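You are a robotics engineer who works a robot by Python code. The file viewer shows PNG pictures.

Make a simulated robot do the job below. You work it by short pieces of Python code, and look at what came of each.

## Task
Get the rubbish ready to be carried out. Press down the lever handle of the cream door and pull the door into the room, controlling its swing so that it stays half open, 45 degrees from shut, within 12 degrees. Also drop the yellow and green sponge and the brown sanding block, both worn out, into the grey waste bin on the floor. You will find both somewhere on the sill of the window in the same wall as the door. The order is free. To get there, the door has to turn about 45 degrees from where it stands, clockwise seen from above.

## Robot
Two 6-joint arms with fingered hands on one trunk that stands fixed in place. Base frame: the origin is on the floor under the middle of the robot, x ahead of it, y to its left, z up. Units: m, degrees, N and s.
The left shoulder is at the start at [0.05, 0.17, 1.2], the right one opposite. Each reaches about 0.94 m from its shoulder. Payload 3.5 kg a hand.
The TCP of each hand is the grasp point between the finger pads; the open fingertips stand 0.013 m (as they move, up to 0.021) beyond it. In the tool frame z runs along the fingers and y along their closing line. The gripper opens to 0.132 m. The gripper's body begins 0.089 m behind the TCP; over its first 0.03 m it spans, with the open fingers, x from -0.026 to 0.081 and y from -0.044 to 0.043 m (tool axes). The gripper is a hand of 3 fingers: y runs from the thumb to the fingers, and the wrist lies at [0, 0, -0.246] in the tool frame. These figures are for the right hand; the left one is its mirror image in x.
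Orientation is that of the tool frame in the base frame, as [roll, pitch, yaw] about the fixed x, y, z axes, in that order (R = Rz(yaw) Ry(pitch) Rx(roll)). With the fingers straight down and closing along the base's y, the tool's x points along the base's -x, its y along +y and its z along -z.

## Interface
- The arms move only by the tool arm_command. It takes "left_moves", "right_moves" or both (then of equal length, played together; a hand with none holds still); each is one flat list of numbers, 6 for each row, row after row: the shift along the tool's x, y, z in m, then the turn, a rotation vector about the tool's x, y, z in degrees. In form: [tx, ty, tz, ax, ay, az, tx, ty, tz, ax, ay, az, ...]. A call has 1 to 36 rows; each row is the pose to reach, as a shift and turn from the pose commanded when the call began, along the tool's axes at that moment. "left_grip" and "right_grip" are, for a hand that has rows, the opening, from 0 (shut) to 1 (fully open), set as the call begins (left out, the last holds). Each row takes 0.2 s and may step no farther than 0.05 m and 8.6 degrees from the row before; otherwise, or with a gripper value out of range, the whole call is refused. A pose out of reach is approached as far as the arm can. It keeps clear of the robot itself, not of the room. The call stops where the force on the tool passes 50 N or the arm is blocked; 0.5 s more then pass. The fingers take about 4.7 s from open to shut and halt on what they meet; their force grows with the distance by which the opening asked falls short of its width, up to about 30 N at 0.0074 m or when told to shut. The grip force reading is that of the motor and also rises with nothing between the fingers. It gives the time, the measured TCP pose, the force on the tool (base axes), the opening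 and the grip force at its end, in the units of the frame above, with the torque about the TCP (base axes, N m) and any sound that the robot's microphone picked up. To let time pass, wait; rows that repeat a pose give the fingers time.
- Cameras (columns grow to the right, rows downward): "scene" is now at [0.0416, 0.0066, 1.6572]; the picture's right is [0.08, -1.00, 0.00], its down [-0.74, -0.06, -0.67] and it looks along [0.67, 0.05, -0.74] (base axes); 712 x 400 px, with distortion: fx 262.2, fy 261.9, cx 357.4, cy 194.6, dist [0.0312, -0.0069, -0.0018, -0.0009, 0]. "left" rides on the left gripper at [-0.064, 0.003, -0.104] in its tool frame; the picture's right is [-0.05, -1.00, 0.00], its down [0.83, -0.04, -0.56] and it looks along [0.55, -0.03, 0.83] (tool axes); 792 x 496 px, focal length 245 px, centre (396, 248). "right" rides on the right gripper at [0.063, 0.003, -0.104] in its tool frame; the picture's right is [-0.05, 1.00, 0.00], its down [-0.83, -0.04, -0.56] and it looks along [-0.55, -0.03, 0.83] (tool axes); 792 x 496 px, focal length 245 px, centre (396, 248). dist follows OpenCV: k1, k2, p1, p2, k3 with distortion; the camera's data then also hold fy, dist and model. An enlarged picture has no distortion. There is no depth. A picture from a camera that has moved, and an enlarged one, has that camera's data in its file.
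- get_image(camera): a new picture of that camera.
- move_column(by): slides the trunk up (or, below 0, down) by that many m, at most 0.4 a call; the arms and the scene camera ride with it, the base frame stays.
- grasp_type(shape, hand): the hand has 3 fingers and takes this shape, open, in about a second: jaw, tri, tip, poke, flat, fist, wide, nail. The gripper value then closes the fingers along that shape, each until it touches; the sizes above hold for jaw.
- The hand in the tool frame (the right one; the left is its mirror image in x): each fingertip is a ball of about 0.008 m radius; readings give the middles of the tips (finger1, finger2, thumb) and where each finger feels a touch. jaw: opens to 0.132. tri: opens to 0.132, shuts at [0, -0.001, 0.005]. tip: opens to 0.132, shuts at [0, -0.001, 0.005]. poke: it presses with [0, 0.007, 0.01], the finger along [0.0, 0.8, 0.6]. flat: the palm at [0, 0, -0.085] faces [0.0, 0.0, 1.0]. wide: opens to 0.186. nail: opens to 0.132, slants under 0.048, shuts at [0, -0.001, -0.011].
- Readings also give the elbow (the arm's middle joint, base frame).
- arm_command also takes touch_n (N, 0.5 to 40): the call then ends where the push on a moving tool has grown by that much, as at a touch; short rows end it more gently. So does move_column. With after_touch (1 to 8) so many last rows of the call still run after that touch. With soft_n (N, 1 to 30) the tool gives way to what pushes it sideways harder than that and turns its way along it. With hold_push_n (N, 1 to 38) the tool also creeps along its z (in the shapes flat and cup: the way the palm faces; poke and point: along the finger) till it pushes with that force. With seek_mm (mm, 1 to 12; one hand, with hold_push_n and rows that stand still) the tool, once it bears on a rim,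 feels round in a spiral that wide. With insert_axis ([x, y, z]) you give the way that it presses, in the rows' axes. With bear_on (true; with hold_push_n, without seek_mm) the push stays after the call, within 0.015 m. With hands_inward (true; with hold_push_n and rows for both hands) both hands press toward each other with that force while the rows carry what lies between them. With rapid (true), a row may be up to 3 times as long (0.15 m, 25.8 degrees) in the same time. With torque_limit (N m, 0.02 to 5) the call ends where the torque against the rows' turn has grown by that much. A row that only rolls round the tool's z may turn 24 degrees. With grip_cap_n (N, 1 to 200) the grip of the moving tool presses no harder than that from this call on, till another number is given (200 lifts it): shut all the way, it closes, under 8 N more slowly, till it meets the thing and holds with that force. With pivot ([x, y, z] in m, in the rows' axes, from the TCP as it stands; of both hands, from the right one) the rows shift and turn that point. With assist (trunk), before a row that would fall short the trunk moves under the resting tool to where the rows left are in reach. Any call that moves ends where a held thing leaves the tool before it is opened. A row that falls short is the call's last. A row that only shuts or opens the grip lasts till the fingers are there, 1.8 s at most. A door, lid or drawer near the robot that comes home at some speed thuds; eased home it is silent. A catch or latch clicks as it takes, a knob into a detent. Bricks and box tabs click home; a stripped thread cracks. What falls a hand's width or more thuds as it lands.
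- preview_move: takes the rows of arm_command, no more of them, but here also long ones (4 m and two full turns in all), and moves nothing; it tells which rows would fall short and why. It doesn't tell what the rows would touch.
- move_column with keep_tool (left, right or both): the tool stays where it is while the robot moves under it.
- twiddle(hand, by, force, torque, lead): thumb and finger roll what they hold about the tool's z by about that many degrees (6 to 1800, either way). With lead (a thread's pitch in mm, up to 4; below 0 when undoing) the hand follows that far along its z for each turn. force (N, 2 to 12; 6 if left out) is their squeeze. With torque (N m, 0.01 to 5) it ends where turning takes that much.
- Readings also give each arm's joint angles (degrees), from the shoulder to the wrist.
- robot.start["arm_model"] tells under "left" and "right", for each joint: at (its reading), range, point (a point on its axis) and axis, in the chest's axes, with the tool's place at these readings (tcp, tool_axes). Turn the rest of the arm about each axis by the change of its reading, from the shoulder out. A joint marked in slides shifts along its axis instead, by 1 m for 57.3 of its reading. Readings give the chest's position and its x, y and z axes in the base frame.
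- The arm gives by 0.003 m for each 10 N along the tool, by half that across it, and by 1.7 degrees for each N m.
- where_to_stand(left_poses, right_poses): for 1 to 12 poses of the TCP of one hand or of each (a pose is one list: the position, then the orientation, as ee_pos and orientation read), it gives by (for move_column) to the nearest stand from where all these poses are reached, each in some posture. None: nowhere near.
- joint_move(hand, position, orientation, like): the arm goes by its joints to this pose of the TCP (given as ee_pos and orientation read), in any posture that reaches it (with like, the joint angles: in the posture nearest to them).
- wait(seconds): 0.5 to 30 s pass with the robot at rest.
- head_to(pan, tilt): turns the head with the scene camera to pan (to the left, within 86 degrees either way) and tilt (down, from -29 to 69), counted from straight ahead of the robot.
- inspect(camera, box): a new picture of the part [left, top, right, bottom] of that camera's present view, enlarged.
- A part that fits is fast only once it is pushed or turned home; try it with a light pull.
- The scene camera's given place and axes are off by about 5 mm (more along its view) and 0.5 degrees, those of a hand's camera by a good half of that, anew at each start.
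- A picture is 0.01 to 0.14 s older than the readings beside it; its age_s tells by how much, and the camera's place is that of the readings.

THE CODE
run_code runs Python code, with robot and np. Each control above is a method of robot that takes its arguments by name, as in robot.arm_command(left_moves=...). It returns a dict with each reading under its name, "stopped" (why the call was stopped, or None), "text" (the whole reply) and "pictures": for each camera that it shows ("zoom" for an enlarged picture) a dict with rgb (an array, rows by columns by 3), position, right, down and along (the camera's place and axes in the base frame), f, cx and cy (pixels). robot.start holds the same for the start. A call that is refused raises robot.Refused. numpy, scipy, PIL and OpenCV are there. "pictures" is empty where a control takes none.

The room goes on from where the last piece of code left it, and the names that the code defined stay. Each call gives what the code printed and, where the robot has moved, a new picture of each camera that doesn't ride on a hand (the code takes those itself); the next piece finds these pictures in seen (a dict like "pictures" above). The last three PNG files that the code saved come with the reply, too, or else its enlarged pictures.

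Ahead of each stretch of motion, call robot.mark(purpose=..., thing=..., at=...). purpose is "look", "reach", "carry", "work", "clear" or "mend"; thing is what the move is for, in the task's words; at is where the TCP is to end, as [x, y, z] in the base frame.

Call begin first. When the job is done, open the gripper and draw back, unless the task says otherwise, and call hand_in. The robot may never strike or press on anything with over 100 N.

Request:
begin()

```text
The code runs in /workdir/runs/start0.
clock: 0.0
left_ee_pos: [0.5611, 0.1706, 1.0921]
left_orientation: [-179.9, 0.0, -180.0]
left_contact_force: [-0.2, 0.3, -0.2]
left_moment: [-0.03, 0.01, 0.02]
left_gripper_width: 0.1318
left_grip_force: 0.0
left_shape: jaw
left_fingertips: [[-0.0116, 0.0736, 0.005], [0.0121, 0.0744, 0.0056], [-0.0003, -0.0753, 0.0041]]
left_joint angles: [0.0, 105.3, 0.0, 6.3, 0.0, -105.3, 90.0]
left_elbow: [0.4669, 0.1703, 1.3127]
right_ee_pos: [0.6638, -0.0136, 1.0795]
right_orientation: [-180.0, -0.1, 180.0]
right_contact_force: [-0.4, 1.2, -0.4]
right_moment: [0.0, -0.03, -0.01]
right_gripper_width: 0.1319
right_grip_force: 0.1
right_shape: jaw
right_fingertips: [[0.013, 0.0734, 0.0055], [-0.0121, 0.0743, 0.005], [0.0007, -0.0757, 0.0035]]
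right_joint angles: [-14.3, 101.3, 0.0, 12.9, 0.0, -101.3, -75.7]
right_elbow: [0.5679, -0.0385, 1.306]
trunk travel left (down, up): [-0.685, 0.025]
chest position: [0.0003, 0.0007, 1.2003]
chest axes: [[1.0, 0.0, -0.0003], [0.0, 1.0, -0.0002], [0.0003, 0.0002, 1.0]]
head pan, tilt: [4.4, 47.8]
at 0 s; pictures: scene
```

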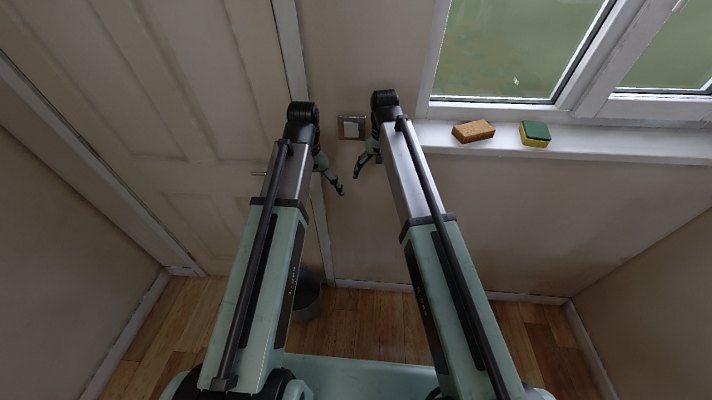

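```python
from PIL import Image
import json
s=robot.start
print(s.keys())
print(s['text'])
print(json.dumps(s['arm_model']))
def save(p,name,scale=1):
    im=Image.fromarray(np.asarray(p['rgb']).astype(np.uint8))
    if scale!=1: im=im.resize((int(im.width*scale),int(im.height*scale)),Image.LANCZOS)
    im.save(name)
p=robot.get_image(camera='scene')['pictures']['scene']
print({k:v for k,v in p.items() if k!='rgb'})
S0=p
save(p,'s0.png',2)
L0=robot.get_image(camera='left')['pictures']['left'];save(L0,'l0.png',1.5)
R0=robot.get_image(camera='right')['pictures']['right'];save(R0,'r0.png',1.5)
print({k:v for k,v in L0.items() if k!='rgb'})
print({k:v for k,v in R0.items() if k!='rgb'})
```

```text
dict_keys(['stopped', 'text', 'clock', 'left_ee_pos', 'left_orientation', 'left_contact_force', 'left_moment', 'left_gripper_width', 'left_grip_force', 'left_shape', 'left_fingertips', 'left_joint angles', 'left_elbow', 'right_ee_pos', 'right_orientation', 'right_contact_force', 'right_moment', 'right_gripper_width', 'right_grip_force', 'right_shape', 'right_fingertips', 'right_joint angles', 'right_elbow', 'trunk travel left (down, up)', 'chest position', 'chest axes', 'head pan, tilt', 'pictures', 'arm_model'])
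clock: 0.0
left_ee_pos: [0.5611, 0.1706, 1.0921]
left_orientation: [-179.9, 0.0, -180.0]
left_contact_force: [-0.2, 0.3, -0.2]
left_moment: [-0.03, 0.01, 0.02]
left_gripper_width: 0.1318
left_grip_force: 0.0
left_shape: jaw
left_fingertips: [[-0.0116, 0.0736, 0.005], [0.0121, 0.0744, 0.0056], [-0.0003, -0.0753, 0.0041]]
left_joint angles: [0.0, 105.3, 0.0, 6.3, 0.0, -105.3, 90.0]
left_elbow: [0.4669, 0.1703, 1.3127]
right_ee_pos: [0.6638, -0.0136, 1.0795]
right_orientation: [-180.0, -0.1, 180.0]
right_contact_force: [-0.4, 1.2, -0.4]
right_moment: [0.0, -0.03, -0.01]
right_gripper_width: 0.1319
right_grip_force: 0.1
right_shape: jaw
right_fingertips: [[0.013, 0.0734, 0.0055], [-0.0121, 0.0743, 0.005], [0.0007, -0.0757, 0.0035]]
right_joint angles: [-14.3, 101.3, 0.0, 12.9, 0.0, -101.3, -75.7]
right_elbow: [0.5679, -0.0385, 1.306]
trunk travel left (down, up): [-0.685, 0.025]
chest position: [0.0003, 0.0007, 1.2003]
chest axes: [[1.0, 0.0, -0.0003], [0.0, 1.0, -0.0002], [0.0003, 0.0002, 1.0]]
head pan, tilt: [4.4, 47.8]
{"left": {"at": [0.0, 105.3, 0.01, 6.32, 0.0, -105.29, 90.0], "range": [[-107.0, 107.0], [38.0, 138.0], [0.0, 0.0], [0.0, 16.0], [-164.0, 164.0], [-115.0, 115.0], [-172.0, 172.0]], "point": [[0.0497, 0.1698, -0.1293], [0.0497, 0.1698, 0.0007], [0.339, 0.1698, 0.08], [0.4646, 0.1698, 0.1144], [0.4646, 0.1698, 0.1144], [0.5611, 0.1698, 0.1408], [0.5611, 0.1698, 0.0758]], "axis": [[-0.0003, -0.0002, 1.0], [0.0001, -1.0, -0.0002], [0.0, 0.0, 0.0], [0.9645, 0.0, 0.2642], [-0.9645, 0.0, -0.2642], [0.0, -1.0, -0.0002], [-0.0005, -0.0002, 1.0]], "slides": [false, false, false, true, false, false, false], "tcp": [0.5612, 0.1698, -0.1055], "tool_axes": [[-1.0, 0.0, -0.0005], [0.0, 1.0, 0.0002], [0.0005, 0.0002, -1.0]]}, "right": {"at": [-14.32, 101.3, 0.0, 12.86, 0.0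, -101.3, -75.68], "range": [[-107.0, 107.0], [38.0, 138.0], [0.0, 0.0], [0.0, 16.0], [-164.0, 164.0], [-115.0, 115.0], [-172.0, 172.0]], "point": [[0.0497, -0.1702, -0.1293], [0.0497, -0.1702, 0.0007], [0.3347, -0.0975, 0.0596], [0.567, -0.0382, 0.1075], [0.567, -0.0382, 0.1075], [0.662, -0.0139, 0.1272], [0.662, -0.0139, 0.0622]], "axis": [[0.0003, 0.0002, -1.0], [0.2474, -0.9689, -0.0001], [0.0, 0.0, 0.0], [0.9501, 0.2425, 0.1962], [0.9501, 0.2425, 0.1962], [0.2473, -0.9689, -0.0001], [0.0002, 0.0001, -1.0]], "slides": [false, false, false, true, false, false, false], "tcp": [0.6621, -0.0139, -0.1192], "tool_axes": [[-1.0, 0.0001, -0.0002], [0.0001, 1.0, 0.0001], [0.0002, 0.0001, -1.0]]}}
{'position': array([0.0416, 0.0066, 1.6572]), 'right': array([ 7.72e-02, -9.97e-01,  2.00e-04]), 'down': array([-0.7385, -0.0573, -0.6718]), 'along': array([ 0.6698,  0.0517, -0.7407]), 'f': 262.2, 'cx': 357.4, 'cy': 194.6, 'fy': 261.9, 'dist': array([ 0.0312, -0.0069, -0.0018, -0.0009,  0.    ]), 'model': 'radial', 'age_s': 0.091}
{'position': array([0.6268, 0.1746, 1.1962]), 'right': array([ 0.0524, -0.9986,  0.    ]), 'down': array([-0.8315, -0.0436,  0.5538]), 'along': array([-0.553 , -0.029 , -0.8326]), 'f': 244.6, 'cx': 396.0, 'cy': 248.0, 'age_s': 0.071}
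{'position': array([ 0.6008, -0.0095,  1.1838]), 'right': array([ 0.0516,  0.9986, -0.    ]), 'down': array([ 0.8306, -0.0429,  0.5552]), 'along': array([ 0.5545, -0.0287, -0.8317]), 'f': 244.6, 'cx': 396.0, 'cy': 248.0, 'age_s': 0.083}
at 0 s; pictures: s0.png, l0.png, r0.png
```

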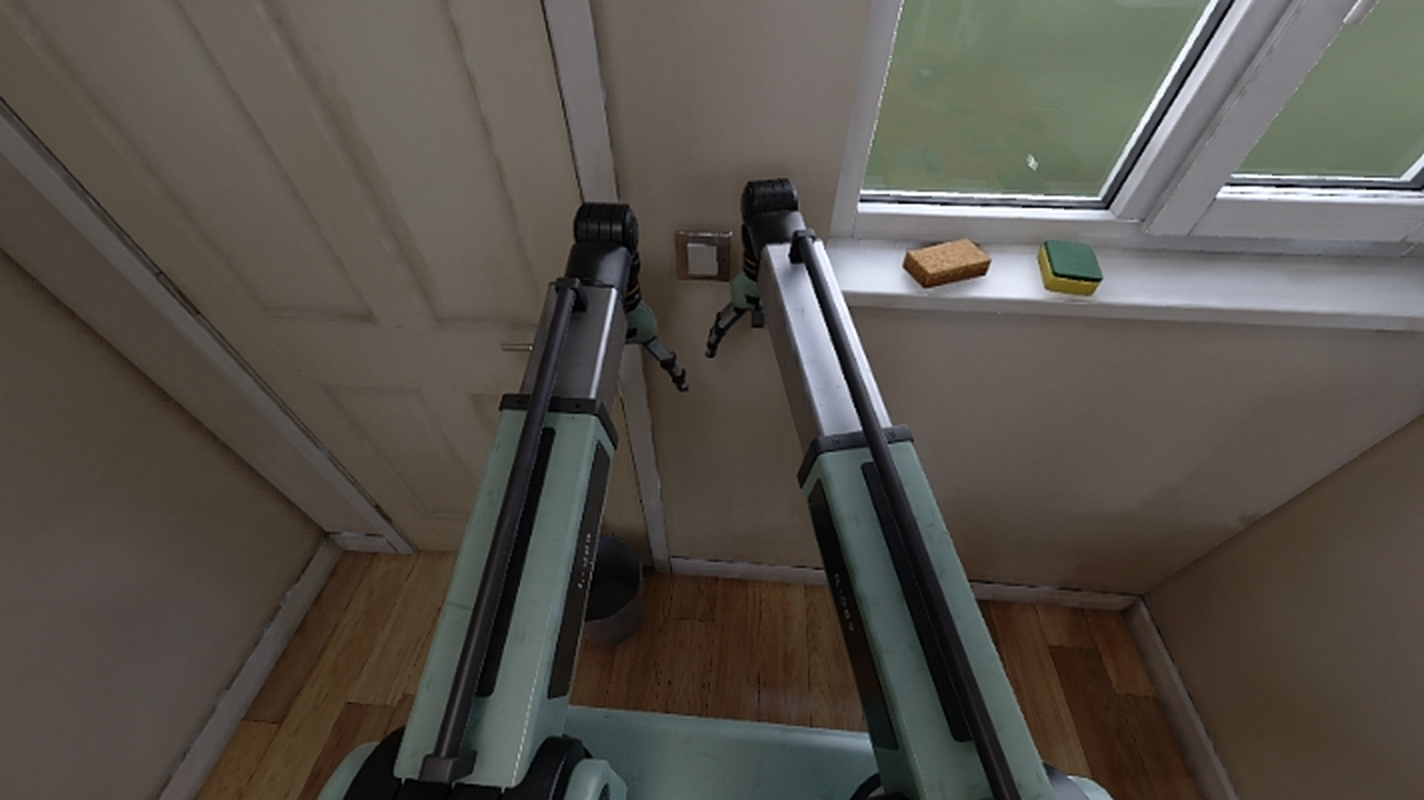

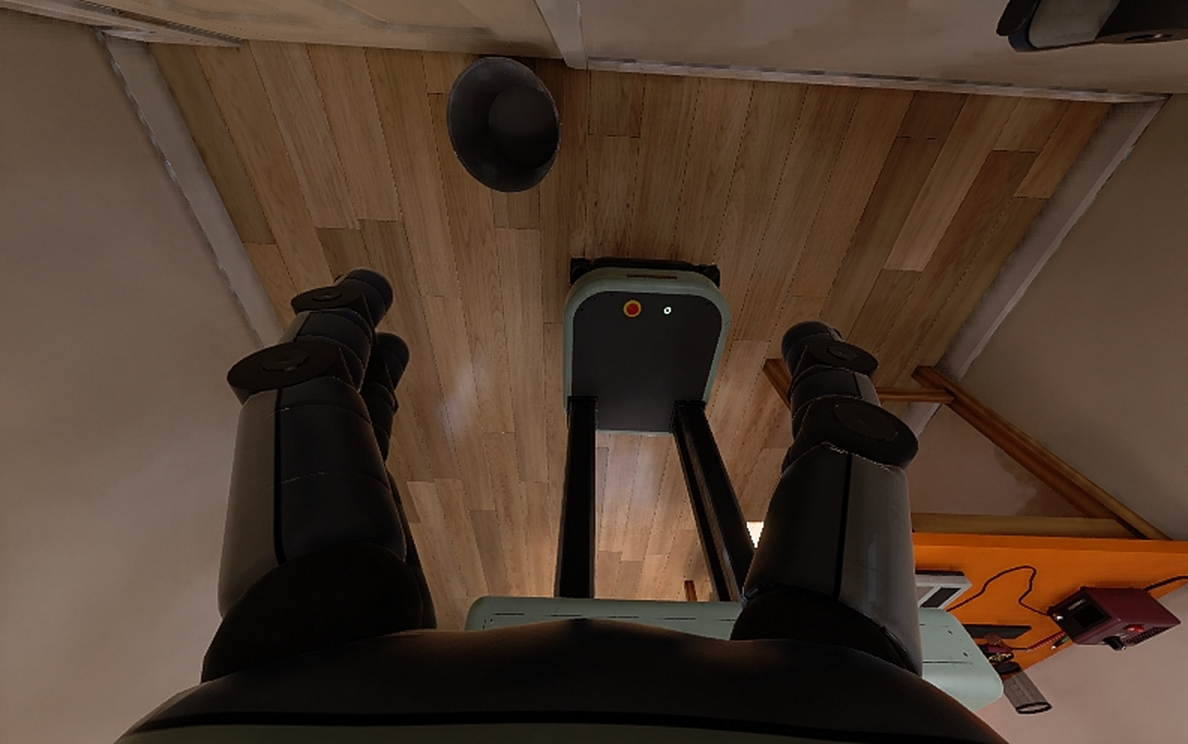

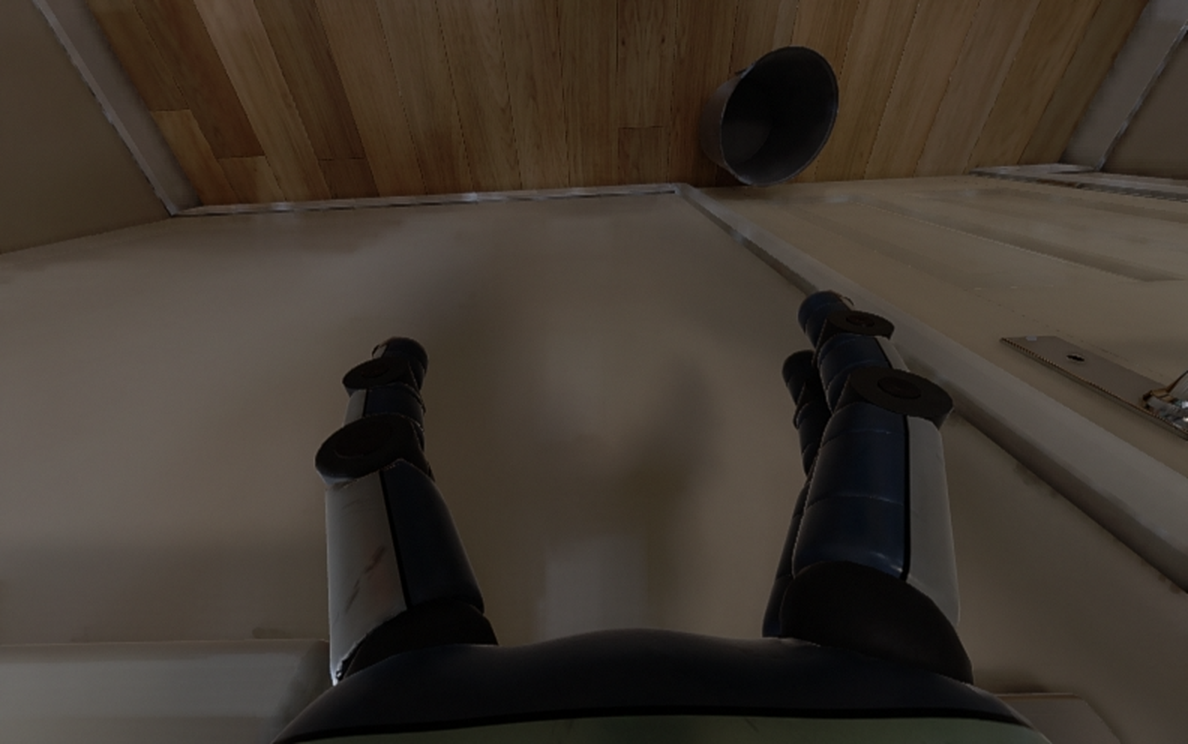

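```python
import cv2
from scipy.spatial.transform import Rotation as Rot
np.set_printoptions(precision=4,suppress=True)
def ray(p,u,v):
    f=p['f'];fy=p.get('fy',f)
    if p.get('dist') is not None:
        K=np.array([[f,0,p['cx']],[0,fy,p['cy']],[0,0,1]])
        x,y=cv2.undistortPoints(np.array([[[u,v]]],float),K,np.array(p['dist'],float))[0,0]
    else: x,y=(u-p['cx'])/f,(v-p['cy'])/fy
    d=np.array(p['along'])+x*np.array(p['right'])+y*np.array(p['down'])
    return np.array(p['position']),d/np.linalg.norm(d)
def hit(p,u,v,ax,val):
    o,d=ray(p,u,v);return o+d*(val-o[ax])/d[ax]
def proj(p,X):
    X=np.atleast_2d(X)-np.array(p['position'])
    c=np.stack([X@p['right'],X@p['down'],X@p['along']],1)
    f=p['f'];fy=p.get('fy',f)
    K=np.array([[f,0,p['cx']],[0,fy,p['cy']],[0,0,1]])
    d=np.array(p['dist'],float) if p.get('dist') is not None else np.zeros(5)
    return cv2.projectPoints(c,np.zeros(3),np.zeros(3),K,d)[0][:,0]
def tri(*obs):
    A=np.zeros((3,3));b=np.zeros(3);rs=[ray(*o) for o in obs]
    for o,d in rs:
        M=np.eye(3)-np.outer(d,d);A+=M;b+=M@o
    X=np.linalg.solve(A,b)
    return X,[round(float(np.linalg.norm(np.cross(X-o,d))),4) for o,d in rs]
print('scene floor')
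for n,(u,v) in dict(hinge=(415,552),jambR=(660,574),skirt1=(672,574),skirt2=(820,586),skirt3=(980,600),cornerR=(1125,610),cornerL=(345,551)).items(): print(n,hit(S0,u/2,v/2,2,0))
print('left floor')
for n,(u,v) in dict(hinge=(245,41),doorR=(560,60),jambR=(577,69),skirt=(800,86),cornerR=(1112,104),cornerL=(148,43),baseL=(571,260),baseR=(718,266)).items(): print(n,hit(L0,u/1.5,v/1.5,2,0))
print('right floor')
for n,(u,v) in dict(hinge=(968,174),doorR=(695,187),jambR=(683,183),skirt=(450,194),cornerR=(203,205),cornerL=(1058,162)).items(): print(n,hit(R0,u/1.5,v/1.5,2,0))
Z1=robot.inspect(camera='scene',box=[440,95,570,168])['pictures']['zoom'];save(Z1,'z1.png')
Z2=robot.inspect(camera='left',box=[270,20,410,140])['pictures']['zoom'];save(Z2,'z2.png')
Z3=robot.inspect(camera='right',box=[440,15,590,135])['pictures']['zoom'];save(Z3,'z3.png')
for z in (Z1,Z2,Z3):print(z['rgb'].shape,{k:v for k,v in z.items() if k!='rgb'})
```

```text
scene floor
hinge [0.7389 1.0507 0.    ]
jambR [0.723 0.236 0.   ]
skirt1 [0.7259 0.1975 0.    ]
skirt2 [ 0.7239 -0.276   0.    ]
skirt3 [ 0.7208 -0.7672  0.    ]
cornerR [ 0.7275 -1.1953  0.    ]
cornerL [0.7265 1.2784 0.    ]
left floor
hinge [0.7591 1.0368 0.    ]
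doorR [0.7637 0.2669 0.    ]
jambR [0.7485 0.224  0.    ]
skirt [ 0.7447 -0.3512  0.    ]
cornerR [ 0.7509 -1.1859  0.    ]
cornerL [0.7428 1.2761 0.    ]
baseL [0.2656 0.2306 0.    ]
baseR [ 0.2712 -0.2519  0.    ]
right floor
hinge [0.767  1.0498 0.    ]
doorR [0.7604 0.2757 0.    ]
jambR [0.7482 0.2401 0.    ]
skirt [ 0.742  -0.4394  0.    ]
cornerR [ 0.7334 -1.1812  0.    ]
cornerL [0.7495 1.2868 0.    ]
(398, 712, 3) {'position': array([0.0416, 0.0066, 1.6572]), 'right': array([ 0.0772, -0.997 ,  0.0002]), 'down': array([-0.7385, -0.0573, -0.6718]), 'along': array([ 0.6698,  0.0517, -0.7407]), 'f': 1430.5, 'cx': -438.8, 'cy': 538.9, 'age_s': 0.091}
(496, 792, 3) {'position': array([0.6268, 0.1746, 1.1962]), 'right': array([ 0.0524, -0.9986,  0.    ]), 'down': array([-0.8315, -0.0436,  0.5538]), 'along': array([-0.553 , -0.029 , -0.8326]), 'f': 1011.2, 'cx': 627.5, 'cy': 942.4, 'age_s': 0.071}
(496, 792, 3) {'position': array([ 0.6008, -0.0095,  1.1838]), 'right': array([ 0.0516,  0.9986, -0.    ]), 'down': array([ 0.8306, -0.0429,  0.5552]), 'along': array([ 0.5545, -0.0287, -0.8317]), 'f': 1011.2, 'cx': -95.9, 'cy': 963.1, 'age_s': 0.083}
at 0 s; pictures: z1.png, z2.png, z3.png
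```

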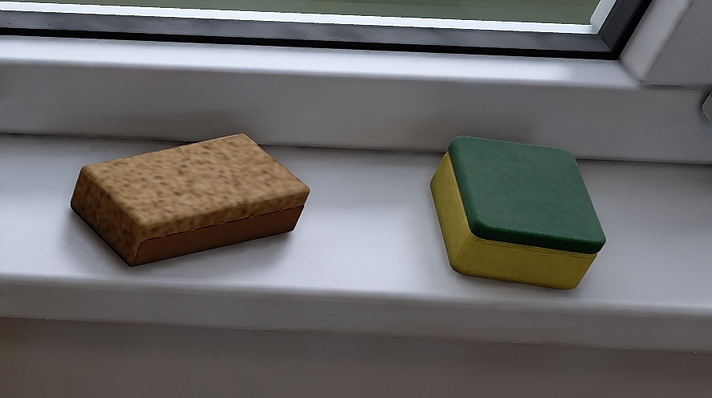

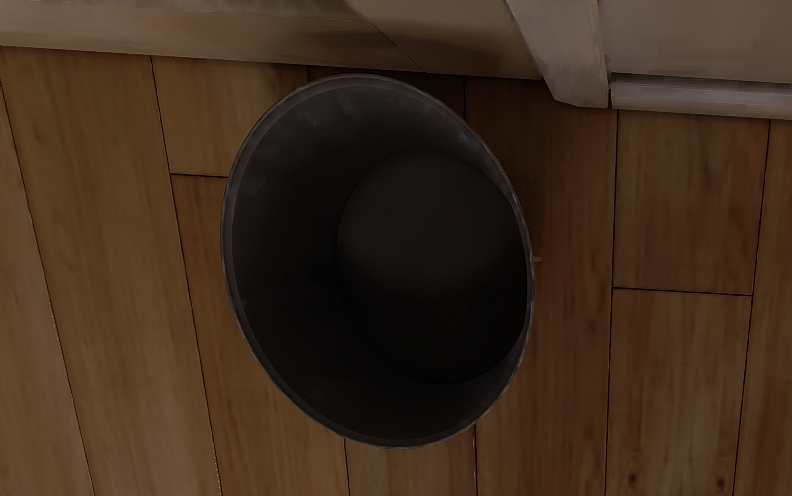

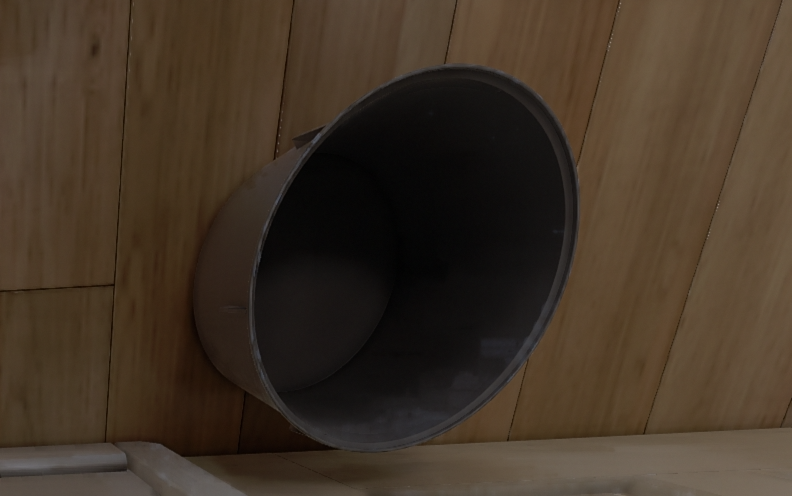

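```python
from scipy.optimize import least_squares
rimL=[(358,74),(300,88),(250,132),(222,210),(228,290),(262,365),(330,432),(400,448),(460,432),(510,380),(534,300),(528,230),(495,160),(430,97)]
rimR=[(462,64),(400,78),(340,117),(290,180),(258,260),(249,320),(262,380),(310,435),(375,452),(450,428),(520,365),(565,280),(580,200),(565,135),(520,82)]
def res(q):
    r=[]
    for p,pts in ((Z2,rimL),(Z3,rimR)):
        for u,v in pts:
            X=hit(p,u,v,2,q[2]);r.append(np.hypot(X[0]-q[0],X[1]-q[1])-q[3])
    return r
o=least_squares(res,[.6,.37,.28,.11]);print(o.x,np.array(res(o.x)))
bot=np.array([hit(Z2,u,v,2,0.005) for u,v in [(420,151),(360,185),(337,250),(360,330),(440,382),(500,360),(490,180)]])
o2=least_squares(lambda q:np.hypot(bot[:,0]-q[0],bot[:,1]-q[1])-q[2],[.6,.37,.1]);print(o2.x)
def gam(p,name,g=0.6,scale=1):
    a=(np.asarray(p['rgb'])/255.)**g*255
    save({'rgb':a},name,scale)
Z4=robot.inspect(camera='scene',box=[250,255,380,330])['pictures']['zoom'];gam(Z4,'z4.png',scale=1.5)
Z5=robot.inspect(camera='scene',box=[220,140,350,213])['pictures']['zoom'];gam(Z5,'z5.png',scale=1.5)
Z6=robot.inspect(camera='right',box=[640,200,792,310])['pictures']['zoom'];gam(Z6,'z6.png',scale=1.5)
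```

```text
[0.6123 0.3595 0.2925 0.1153] [ 0.0009  0.0006  0.0008  0.0005 -0.0003 -0.0012  0.0015  0.      0.0001
 -0.0004  0.0004  0.001  -0.0003 -0.0002  0.0011  0.0002 -0.0002 -0.0015
 -0.002   0.0005  0.0006 -0.0002  0.0004 -0.0006 -0.0016 -0.0017  0.0006
  0.0003  0.0005]
[0.6145 0.3633 0.0944]
at 0 s; pictures: z4.png, z5.png, z6.png
```

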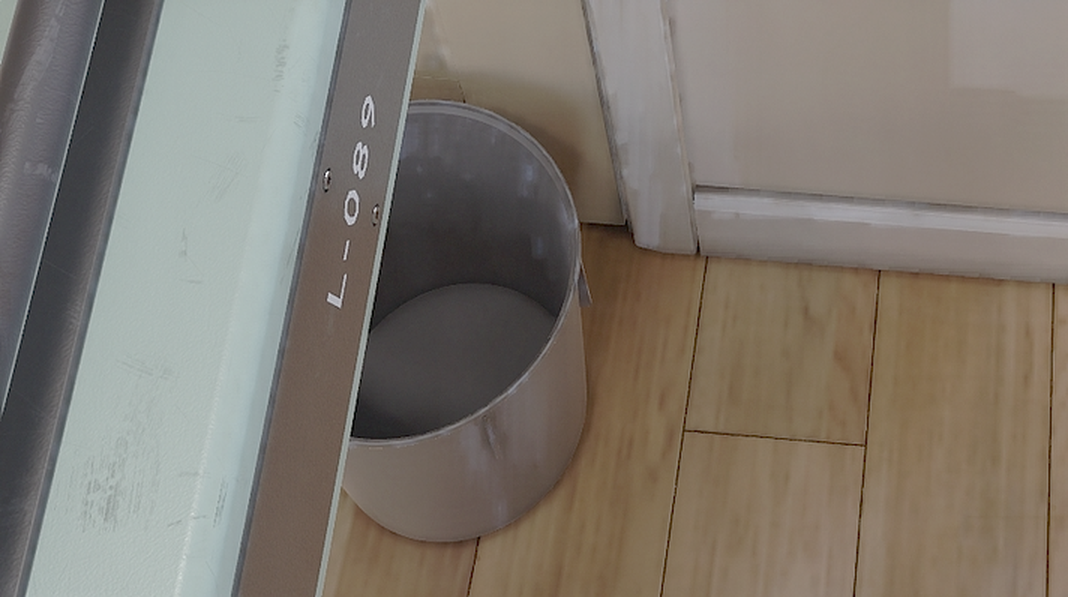

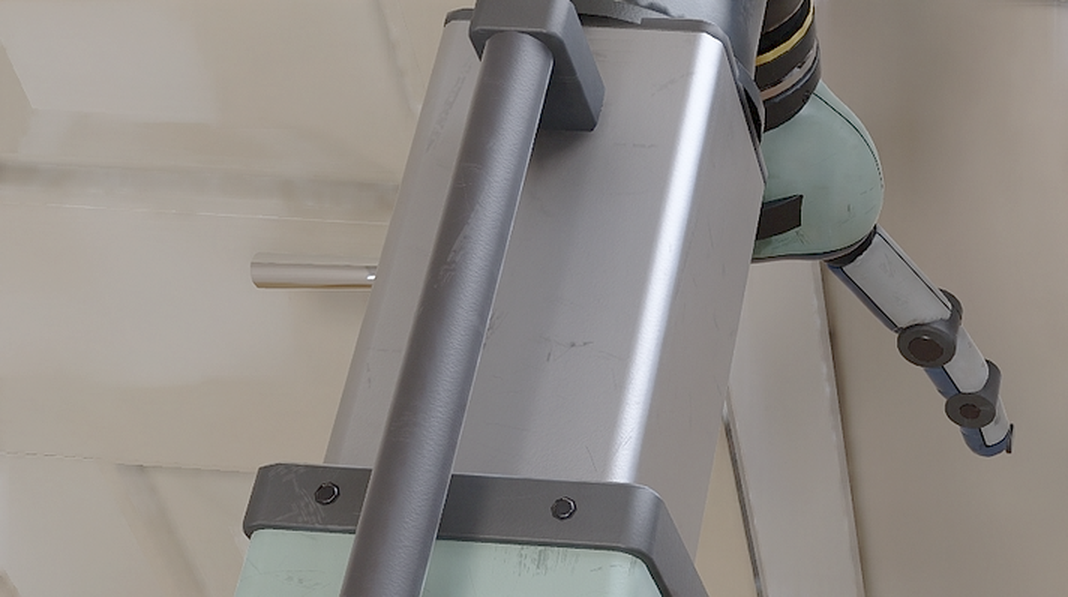

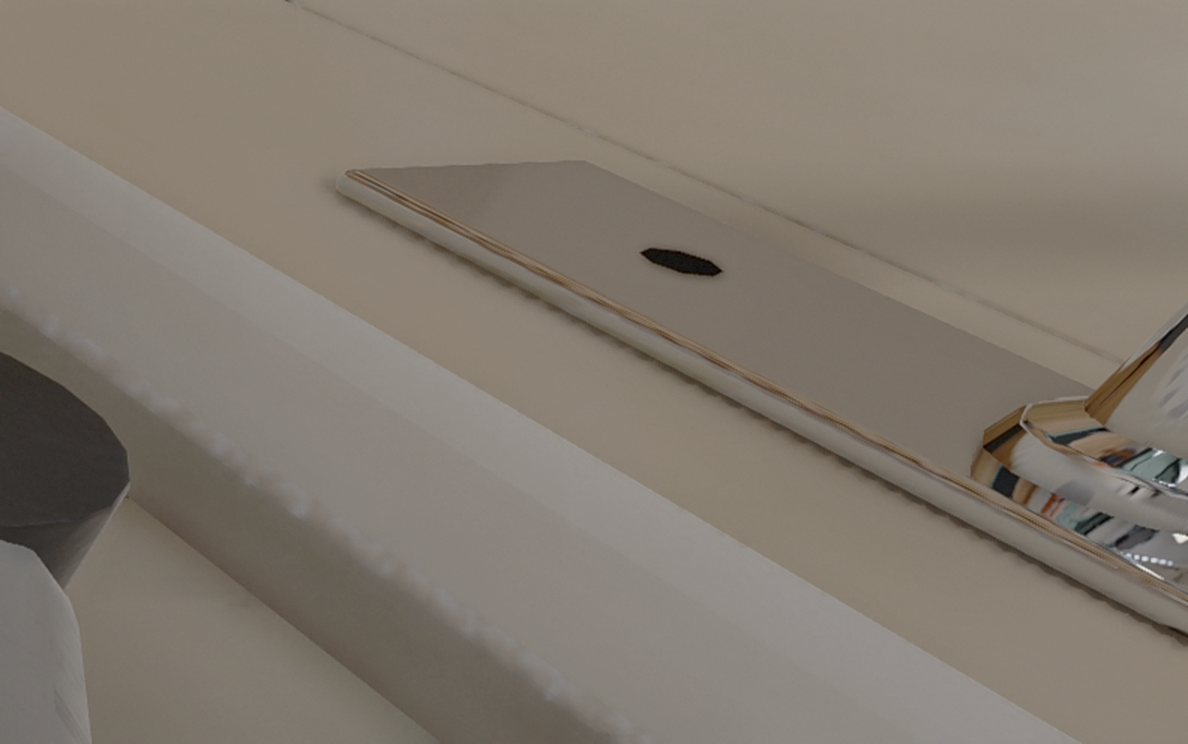

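```python
Z7=robot.inspect(camera='right',box=[0,350,240,496])['pictures']['zoom'];gam(Z7,'z7.png',scale=1.5)
Z8=robot.inspect(camera='scene',box=[390,80,550,170])['pictures']['zoom'];gam(Z8,'z8.png',1,scale=2)
Z9=robot.inspect(camera='scene',box=[530,80,712,182])['pictures']['zoom'];gam(Z9,'z9.png',1,scale=2)
```

```text
at 0 s; pictures: z7.png, z8.png, z9.png
```

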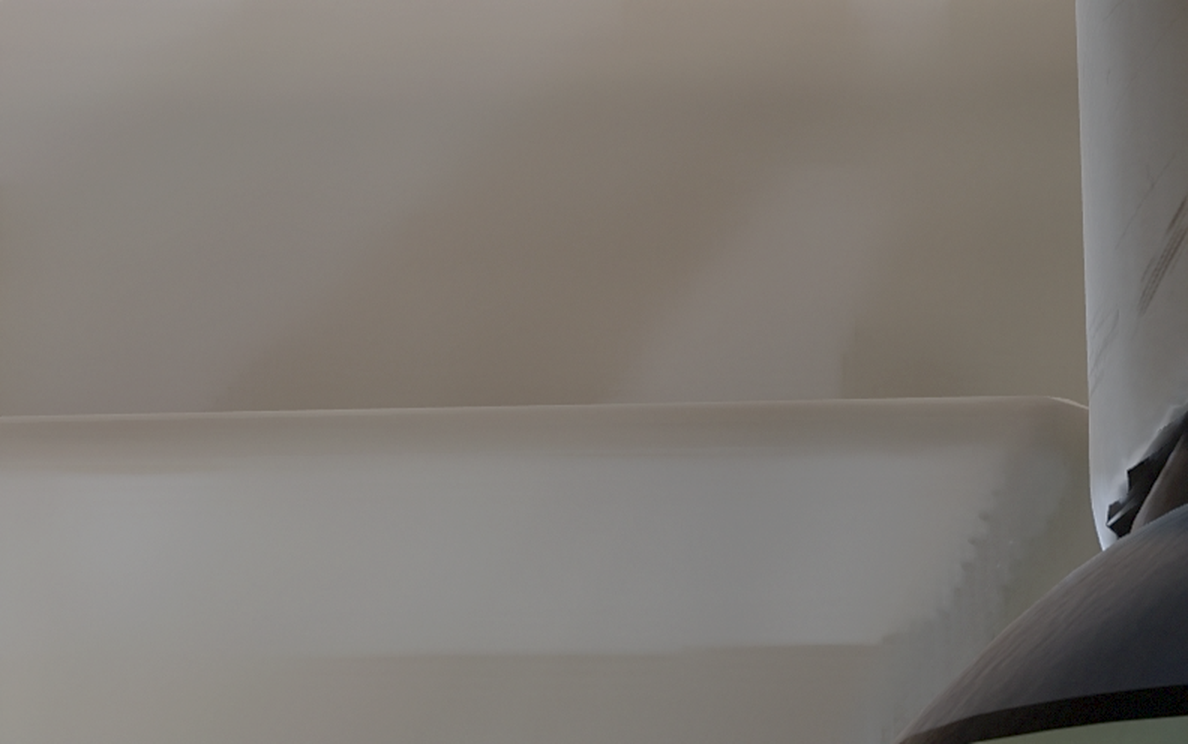

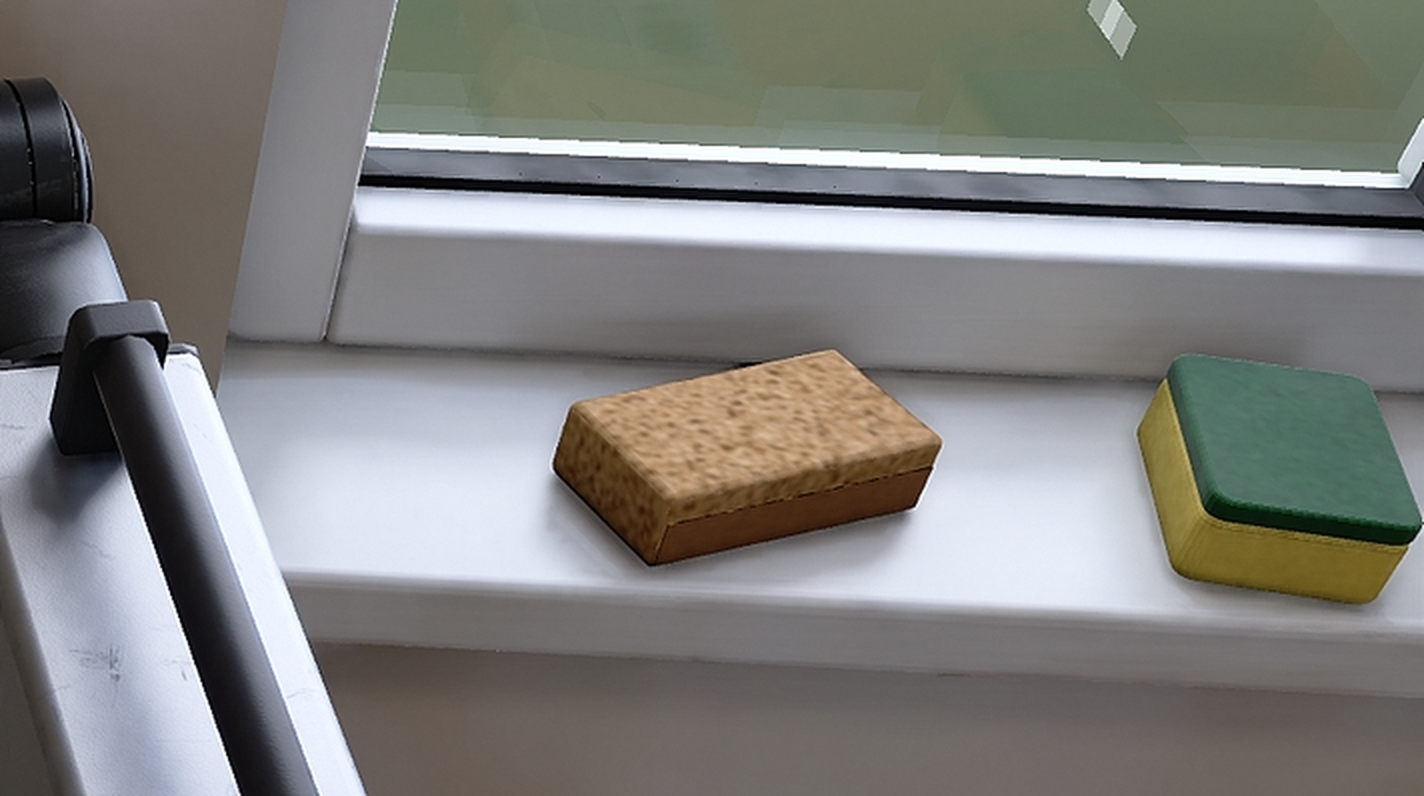

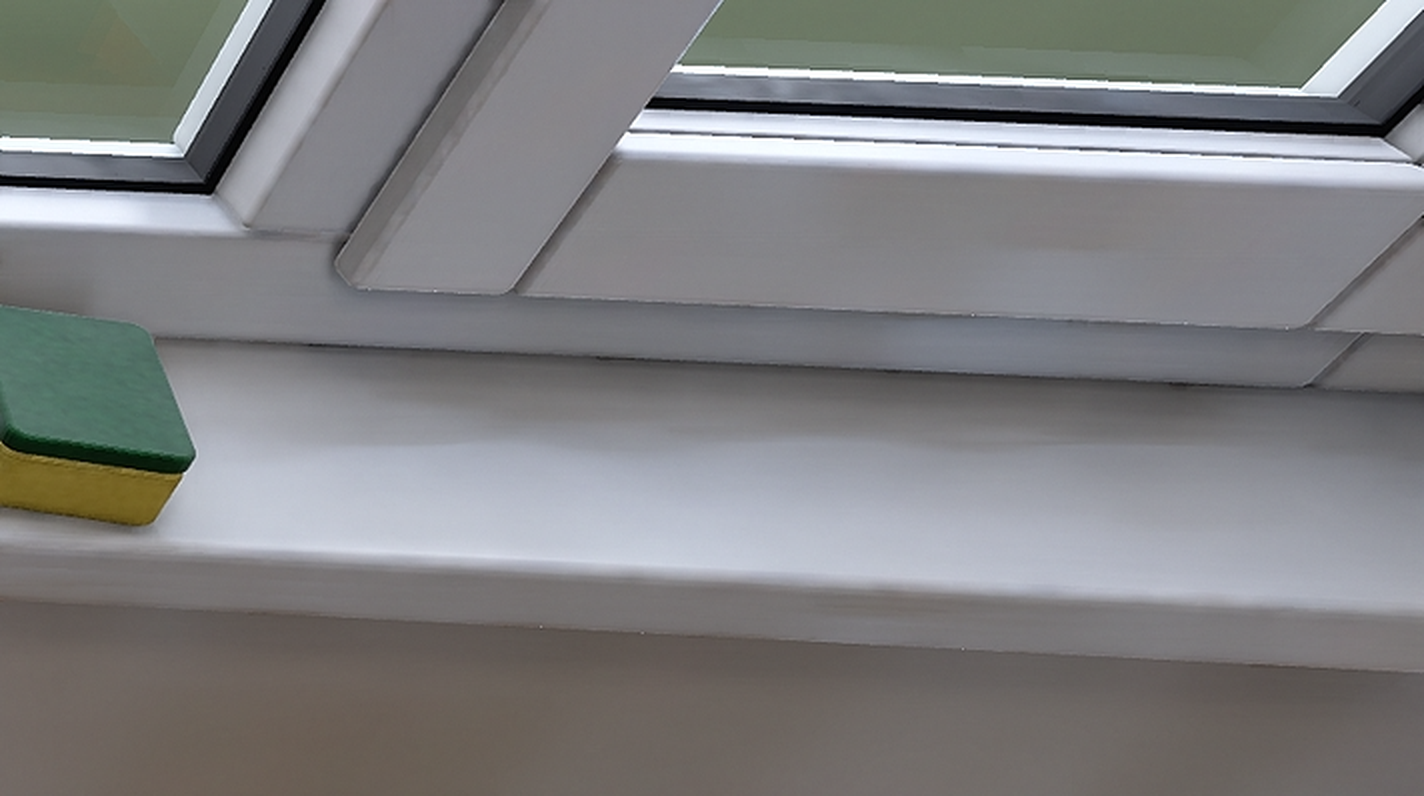

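```python
# shared floor features
F=[((612,288),(113,285),(686/1.5,431/1.5)),((752,295),None,(865/1.5,445/1.5))]
for a,b,c in F:
    print(hit(Z2,*a,2,0), None if b is None else hit(Z3,*b,2,0), hit(Z4,*c,2,0))
rimS=np.array([(430,100),(500,117),(555,165),(580,240),(570,305),(530,370),(470,420),(400,441),(360,442)])/1.5
def corr(p,rv):
    q=dict(p);R=Rot.from_rotvec(rv).as_matrix()
    for k in('right','down','along'):q[k]=R@p[k]
    return q
def res2(rv):
    r=[]
    z=corr(Z4,rv);s0=corr(S0,rv)
    for u,v in rimS:
        X=hit(z,u,v,2,.2925);r.append(np.hypot(X[0]-.6123,X[1]-.3595)-.1153)
    r+=list(hit(z,*F[0][2],2,0)[:2]-(hit(Z2,*F[0][0],2,0)+hit(Z3,*F[0][1],2,0))[:2]/2)
    for u,v in [(820,586),(980,600),(1125,610),(345,551)]: r.append((hit(s0,u/2,v/2,2,0)[0]-.746)*.5)
    return np.r_[r,rv*.2]
o=least_squares(res2,np.zeros(3));print(np.degrees(o.x),res2(o.x));RV=o.x
def line_xz(*obs):
    A=[];b=[]
    for ob in obs:
        o,d=ray(*ob);n=np.array([d[2],-d[0]]);n/=np.linalg.norm(n);A.append(n);b.append(n@o[[0,2]])
    return np.linalg.lstsq(np.array(A),np.array(b),rcond=None)[0]
for rv in (np.zeros(3),RV):
    z8=corr(Z8,rv)
    print('low edge',line_xz((z8,250,326),(Z7,400,404/1.5)),'top edge',line_xz((z8,250,296),(Z7,400,651/1.5)))
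```

```text
[0.611  0.1892 0.    ] [0.6088 0.1934 0.    ] [0.5893 0.1896 0.    ]
[0.6125 0.0496 0.    ] None [0.5896 0.0521 0.    ]
[ 0.1091 -0.7998 -0.2115] [ 0.0006 -0.0014 -0.002  -0.0008  0.0004  0.0009  0.0036  0.0037  0.0043
  0.006   0.0003  0.0019 -0.0008  0.0016  0.0068  0.0004 -0.0028 -0.0007]
low edge [0.6816 1.1528] top edge [0.7087 1.1574]
low edge [0.7163 1.1394] top edge [0.7364 1.1507]
at 0 s; pictures: none, as the robot has not moved
```

```python
z8=corr(Z8,RV);z1=corr(Z1,RV)
for h in (1.14,1.16,1.18):
    print('h',h,'front',hit(z8,250,294,2,h),'back',hit(z8,250,176,2,h))
    b=np.array([hit(z8,u/2,v/2,2,h) for u,v in [(553,470),(652,567),(915,508)]]);print(' block bottom',b,np.linalg.norm(b[1]-b[0]),np.linalg.norm(b[2]-b[1]),np.degrees(np.arctan2(*(b[0]-b[1])[[1,0]])),np.degrees(np.arctan2(*(b[1]-b[2])[[1,0]])),(b[0]+b[2])/2)
    print(' top z',hit(z8,668/2,500/2,0,b[1][0]))
    b=np.array([hit(z1,u,v,2,h) for u,v in [(428,180),(452,274),(578,292)]]);print(' sponge bottom',b,np.linalg.norm(b[1]-b[0]),np.linalg.norm(b[2]-b[1]),np.degrees(np.arctan2(*(b[0]-b[1])[[1,0]])),np.degrees(np.arctan2(*(b[1]-b[2])[[1,0]])),(b[0]+b[2])/2)
    print(' top z',hit(z1,473,222,0,b[1][0]))
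z5=corr(Z5,RV)
for x in(.69,.70,.71):print('lever tip',hit(z5,252/1.5,271/1.5,0,x),hit(z5,370/1.5,274/1.5,0,x))
print('plate',hit(Z6,345/1.5,172/1.5,0,.755),hit(Z6,582/1.5,160/1.5,0,.755),'key',hit(Z6,681/1.5,262/1.5,0,.755),'rose',hit(Z6,1130/1.5,510/1.5,0,.755))
AM=robot.start['arm_model']
def rotm(o):return Rot.from_euler('xyz',o,degrees=True).as_matrix()
def eul(R):return Rot.from_matrix(R).as_euler('xyz',degrees=True)
def Rz(a):return Rot.from_euler('z',a,degrees=True).as_matrix()
def Ry(a):return Rot.from_euler('y',a,degrees=True).as_matrix()
def Rx(a):return Rot.from_euler('x',a,degrees=True).as_matrix()
DOWN=np.diag([-1.,1,-1])
def fk(hand,q,cz):
    m=AM[hand];T=np.eye(4);pts=[]
    for i in range(7):
        a=np.array(m['axis'][i]);p=np.array(m['point'][i]);d=q[i]-m['at'][i];M=np.eye(4)
        if np.linalg.norm(a)>0:
            a=a/np.linalg.norm(a)
            if m['slides'][i]:M[:3,3]=a*d/57.3
            else:
                R=Rot.from_rotvec(a*np.radians(d)).as_matrix();M[:3,:3]=R;M[:3,3]=p-R@p
        T=T@M;pts.append(T[:3,:3]@p+T[:3,3]+[0,0,cz])
    return T[:3,:3]@m['tcp']+T[:3,3]+[0,0,cz],T[:3,:3]@np.array(m['tool_axes']).T,pts
def ik(hand,P,R,cz,q0=None):
    q0=np.array(AM[hand]['at'] if q0 is None else q0,float)
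    def r(q):
        p,Rr,_=fk(hand,q,cz);return np.r_[(p-P)*10,Rot.from_matrix(Rr@R.T).as_rotvec(),(q-q0)*1e-5]
    q=least_squares(r,q0).x
    rg=np.array(AM[hand]['range']);ok=np.all((q>=rg[:,0]-1e-3)&(q<=rg[:,1]+1e-3))
    return q.round(1),ok
```

```text
h 1.14 front [ 0.7534 -0.2249  1.14  ] back [ 0.916  -0.2495  1.14  ]
 block bottom [[ 0.8313 -0.257   1.14  ]
 [ 0.7705 -0.2829  1.14  ]
 [ 0.8157 -0.39    1.14  ]] 0.06612601805331479 0.11628727004792787 23.08416515927255 112.88282005715601 [ 0.8235 -0.3235  1.14  ]
 top z [ 0.7705 -0.2802  1.1693]
 sponge bottom [[ 0.8794 -0.492   1.14  ]
 [ 0.7774 -0.4724  1.14  ]
 [ 0.7648 -0.5402  1.14  ]] 0.10382798507507703 0.06899388308250679 -10.907638227530155 79.45090069083047 [ 0.8221 -0.5161  1.14  ]
 top z [ 0.7774 -0.468   1.1766]
h 1.16 front [ 0.7259 -0.216   1.16  ] back [ 0.8822 -0.2396  1.16  ]
 block bottom [[ 0.8008 -0.2468  1.16  ]
 [ 0.7423 -0.2717  1.16  ]
 [ 0.7858 -0.3747  1.16  ]] 0.06356894078907223 0.1117904691953398 23.0841651592725 112.88282005715602 [ 0.7933 -0.3107  1.16  ]
 top z [ 0.7423 -0.2691  1.1881]
 sponge bottom [[ 0.847  -0.4728  1.16  ]
 [ 0.749  -0.4539  1.16  ]
 [ 0.7368 -0.5191  1.16  ]] 0.09981298178524409 0.06632590616516314 -10.90763822753017 79.45090069083045 [ 0.7919 -0.4959  1.16  ]
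 top z [ 0.749  -0.4497  1.1952]
h 1.18 front [ 0.6984 -0.207   1.18  ] back [ 0.8484 -0.2297  1.18  ]
 block bottom [[ 0.7702 -0.2366  1.18  ]
 [ 0.7141 -0.2605  1.18  ]
 [ 0.7558 -0.3593  1.18  ]] 0.06101186352482958 0.10729366834275168 23.084165159272516 112.88282005715604 [ 0.763 -0.298  1.18 ]
 top z [ 0.7141 -0.258   1.207 ]
 sponge bottom [[ 0.8146 -0.4535  1.18  ]
 [ 0.7205 -0.4353  1.18  ]
 [ 0.7088 -0.4979  1.18  ]] 0.09579797849541125 0.06365792924781948 -10.907638227530171 79.45090069083044 [ 0.7617 -0.4757  1.18  ]
 top z [ 0.7205 -0.4313  1.2138]
lever tip [0.69   0.4259 1.0403] [0.69   0.3741 1.042 ]
lever tip [0.7    0.4323 1.0308] [0.7    0.3797 1.0325]
lever tip [0.71   0.4388 1.0213] [0.71   0.3854 1.023 ]
plate [0.755  0.3026 0.9294] [0.755  0.343  0.9289] key [0.755  0.3255 0.9612] rose [0.755  0.3178 1.0211]
at 0 s; pictures: none, as the robot has not moved
```

```python
from scipy.interpolate import CubicSpline, PchipInterpolator
from scipy.spatial.transform import Slerp, RotationSpline
ST=dict(robot.start)
CMD={h:(np.array(ST[h+'_ee_pos']),rotm(ST[h+'_orientation'])) for h in('left','right')}
def meas(h):return np.array(ST[h+'_ee_pos']),rotm(ST[h+'_orientation'])
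def sync(*hs):
    for h in hs or('left','right'):CMD[h]=meas(h)
def dense(h,wps):
    W=[CMD[h]]+[(np.array(p,float),R) for p,R in wps]
    P=np.array([w[0] for w in W]);Rs=Rot.from_matrix([w[1] for w in W])
    d=np.maximum(np.linalg.norm(np.diff(P,axis=0),axis=1)/.05,np.degrees((Rs[1:]*Rs[:-1].inv()).magnitude())/8.6)+1e-6
    t=np.r_[0,np.cumsum(d)];tt=np.linspace(0,t[-1],400)
    fp=PchipInterpolator(t,P);fr=Slerp(t,Rs)
    p=fp(tt);r=fr(tt)
    c=np.r_[0,np.cumsum(np.maximum(np.linalg.norm(np.diff(p,axis=0),axis=1)/.05,np.degrees((r[1:]*r[:-1].inv()).magnitude())/8.6)+1e-9)]
    return fp,fr,tt,c
def prof(n):
    v=np.ones(n)
    if n>=6: v[0]=v[-1]=.35;v[1]=v[-2]=.75
    elif n>=3: v[0]=v[-1]=.6
    return np.cumsum(v)/v.sum()
def plan(speed=.8,n=None,**hw):
    D={h:dense(h,w) for h,w in hw.items()}
    if n is None:
        L=max(d[3][-1] for d in D.values());n=1
        while L*np.diff(np.r_[0,prof(n)]).max()>speed:n+=1
    out={}
    for h,(fp,fr,tt,c) in D.items():
        u=np.clip(np.interp(prof(n)*c[-1],c,tt),0,tt[-1])
        out[h]=list(zip(fp(u),fr(u).as_matrix()))
    return out
def rows(h,poses):
    p0,R0=CMD[h];o=[]
    for p,R in poses:o+=list(R0.T@(p-p0))+list(np.degrees(Rot.from_matrix(R0.T@R).as_rotvec()))
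    return [float(x) for x in o]
def show(r,hs=('left','right')):
    print('t',r.get('clock'),'stopped:',r['stopped'],'chest',r.get('chest position'))
    for h in hs:print(' ',h,*[f"{k}={r.get(h+'_'+k)}" for k in('ee_pos','orientation','contact_force','moment','gripper_width','grip_force','joint angles')])
    for k in r:
        if k not in robot.start:print('  +',k,r[k])
def prev(pl):
    print(robot.preview_move(**{h+'_moves':rows(h,p) for h,p in pl.items()})['text'])
def run(pl,**kw):
    r=robot.arm_command(**{h+'_moves':rows(h,p) for h,p in pl.items()},**kw)
    ST.update(r)
    for h in pl:CMD[h]=meas(h) if r['stopped'] else pl[h][-1]
    show(r,list(pl));return r
def column(by,**kw):
    r=robot.move_column(by=by,**kw);ST.update(r);sync();show(r);return r
def pic(c):return robot.get_image(camera=c)['pictures'][c]
def zoom(c,box):return robot.inspect(camera=c,box=[int(b) for b in box])['pictures']['zoom']
Rblk=Rz(23)@Ry(-35)@DOWN
Pblk=np.array([.793,-.311,1.175])
pre=Pblk-.10*Rblk[:,2]
RbinL=Ry(-12)@Rz(-90)@DOWN
pl=plan(right=[([.655,-.19,1.225],Rz(10)@Ry(-22)@DOWN),(pre,Rblk)],left=[([.475,.36,.75],RbinL)])
print(len(pl['left']));prev(pl)
for (p,R),(p2,R2) in zip(pl['right'],pl['left']):print(p,ik('right',p,R,1.2),ik('left',p2,R2,1.2,[20,80,0,6,0,-70,0]))
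```

```text
15
every row is in reach
left fingertips at the last pose, as now bent (base frame): [[0.549, 0.348, 0.763], [0.549, 0.372, 0.763], [0.403, 0.36, 0.733]]
right fingertips at the last pose, as now bent (base frame): [[0.703, -0.268, 1.247], [0.721, -0.26, 1.261], [0.77, -0.402, 1.255]]
[ 0.6628 -0.0204  1.0878] (array([ -13.8,  102. ,    0. ,   12.7,   -0.1, -101.2,  -76.7]), np.True_) (array([   0.6,  104.2,    0. ,    6. ,   -0.1, -104. ,   87. ]), np.True_)
[ 0.6608 -0.0353  1.1052] (array([ -12.6,  103.8,    0. ,   12.2,   -0.3, -101. ,  -78.8]), np.True_) (array([   1.6,  102.3,   -0. ,    5.3,   -0.6, -101.4,   80.8]), np.True_)
[ 0.6587 -0.0559  1.1279] (array([ -10.8,  106.1,    0. ,   11.5,   -0.4, -100.7,  -81.8]), np.True_) (array([  3. ,  99.6,  -0. ,   4.5,  -1.1, -97.9,  72.6]), np.True_)
[ 0.6572 -0.0775  1.1497] (array([  -8.8,  108.4,    0. ,   10.9,   -0.3, -100.2,  -85. ]), np.True_) (array([  4.5,  96.7,  -0. ,   3.7,  -1.5, -94.1,  64.3]), np.True_)
[ 0.6561 -0.1002  1.1703] (array([ -6.5, 110.6,  -0. ,  10.4,   0.2, -99.5, -88.4]), np.True_) (array([  6.2,  93.7,  -0. ,   3.1,  -1.6, -90. ,  55.9]), np.True_)
[ 0.6554 -0.1243  1.1893] (array([ -3.9, 112.5,  -0. ,   9.9,   1. , -98.6, -92.2]), np.True_) (array([  8. ,  90.5,   0. ,   2.5,  -1.6, -85.8,  47.4]), np.True_)
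[ 0.6551 -0.1499  1.2062] (array([ -1. , 114.3,   0. ,   9.5,   2.3, -97.3, -96.2]), np.True_) (array([  9.9,  87.2,  -0. ,   2. ,  -1.5, -81.5,  38.8]), np.True_)
[ 0.655  -0.1773  1.2201] (array([   2.4,  115.6,   -0. ,    9. ,    4.2,  -95.6, -100.5]), np.True_) (array([ 11.9,  83.8,  -0. ,   1.7,  -1.1, -77. ,  30. ]), np.True_)
[ 0.6567 -0.2061  1.2306] (array([   6.3,  116.4,   -0. ,    8.8,    7.1,  -94. , -105.8]), np.True_) (array([ 14.1,  80.4,  -0. ,   1.5,  -0.4, -72.6,  20.9]), np.True_)
[ 0.6665 -0.2337  1.2395] (array([  10.1,  116.6,    0. ,    9.2,   10.6,  -92.6, -111.3]), np.True_) (array([ 16.4,  76.9,   0. ,   1.4,   0.4, -68.2,  11.5]), np.True_)
[ 0.6815 -0.2594  1.2467] (array([  13.4,  116.2,   -0. ,   10. ,   14. ,  -91.1, -116.3]), np.True_) (array([ 18.8,  73.4,   0. ,   1.5,   1.5, -64. ,   1.8]), np.True_)
[ 0.6993 -0.2839  1.2521] (array([  16.3,  115.4,   -0. ,   11. ,   17.2,  -89.7, -120.9]), np.True_) (array([ 21.4,  70. ,   0. ,   1.8,   2.9, -60. ,  -8.2]), np.True_)
[ 0.7185 -0.3076  1.2555] (array([  18.8,  114.5,    0. ,   12.1,   20.3,  -88.3, -125.3]), np.True_) (array([ 24. ,  66.8,   0. ,   2.2,   4.6, -56.4, -18.7]), np.True_)
[ 0.7333 -0.3252  1.2568] (array([  20.5,  113.6,   -0. ,   13. ,   22.6,  -87.3, -128.5]), np.True_) (array([ 26. ,  64.5,   0. ,   2.6,   6.1, -54. , -26.7]), np.True_)
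[ 0.7402 -0.3334  1.2569] (array([  21.3,  113.2,   -0. ,   13.4,   23.6,  -86.9, -130. ]), np.True_) (array([ 26.9,  63.4,  -0. ,   2.8,   6.8, -52.9, -30.5]), np.True_)
at 0 s; pictures: scene
```

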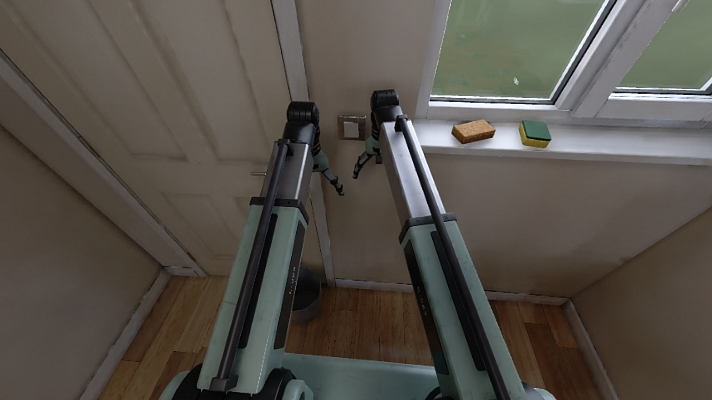

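```python
pre=Pblk-.11*Rblk[:,2]
robot.mark(purpose='reach',thing='brown sanding block',at=[float(x) for x in Pblk])
pl=plan(right=[([.635,-.17,1.225],Rz(10)@Ry(-22)@DOWN),(pre,Rblk)],left=[([.475,.36,.75],RbinL)])
r=run(pl,left_grip=.5)
R1=pic('right');gam(R1,'r1.png',.8,1.5);S1=pic('scene');gam(S1,'s1.png',.8,2);L1=pic('left');gam(L1,'l1.png',.7,1.5)
```

```text
t 4.3 stopped: None chest [0.0001, 0.0005, 1.2003]
  right ee_pos=[0.7361, -0.3342, 1.2651] orientation=[-180.0, 35.0, -157.2] contact_force=[-0.4, -0.5, 0.7] moment=[-0.02, 0.03, -0.01] gripper_width=0.1319 grip_force=0.1 joint angles=[21.5, 114.1, 0.0, 13.4, 23.6, -87.7, -129.6]
  left ee_pos=[0.477, 0.3629, 0.7527] orientation=[167.9, -0.1, 90.0] contact_force=[-0.2, -0.7, -0.5] moment=[0.01, -0.02, -0.02] gripper_width=0.0661 grip_force=0.1 joint angles=[27.1, 63.8, 0.0, 2.8, 6.7, -53.2, -30.6]
  + left joints allow a turn about the tool's z of [140.0, -200.0]
  + right joints allow a turn about the tool's z of [300.0, -40.0]
at 4 s; pictures: scene, r1.png, s1.png, l1.png
```

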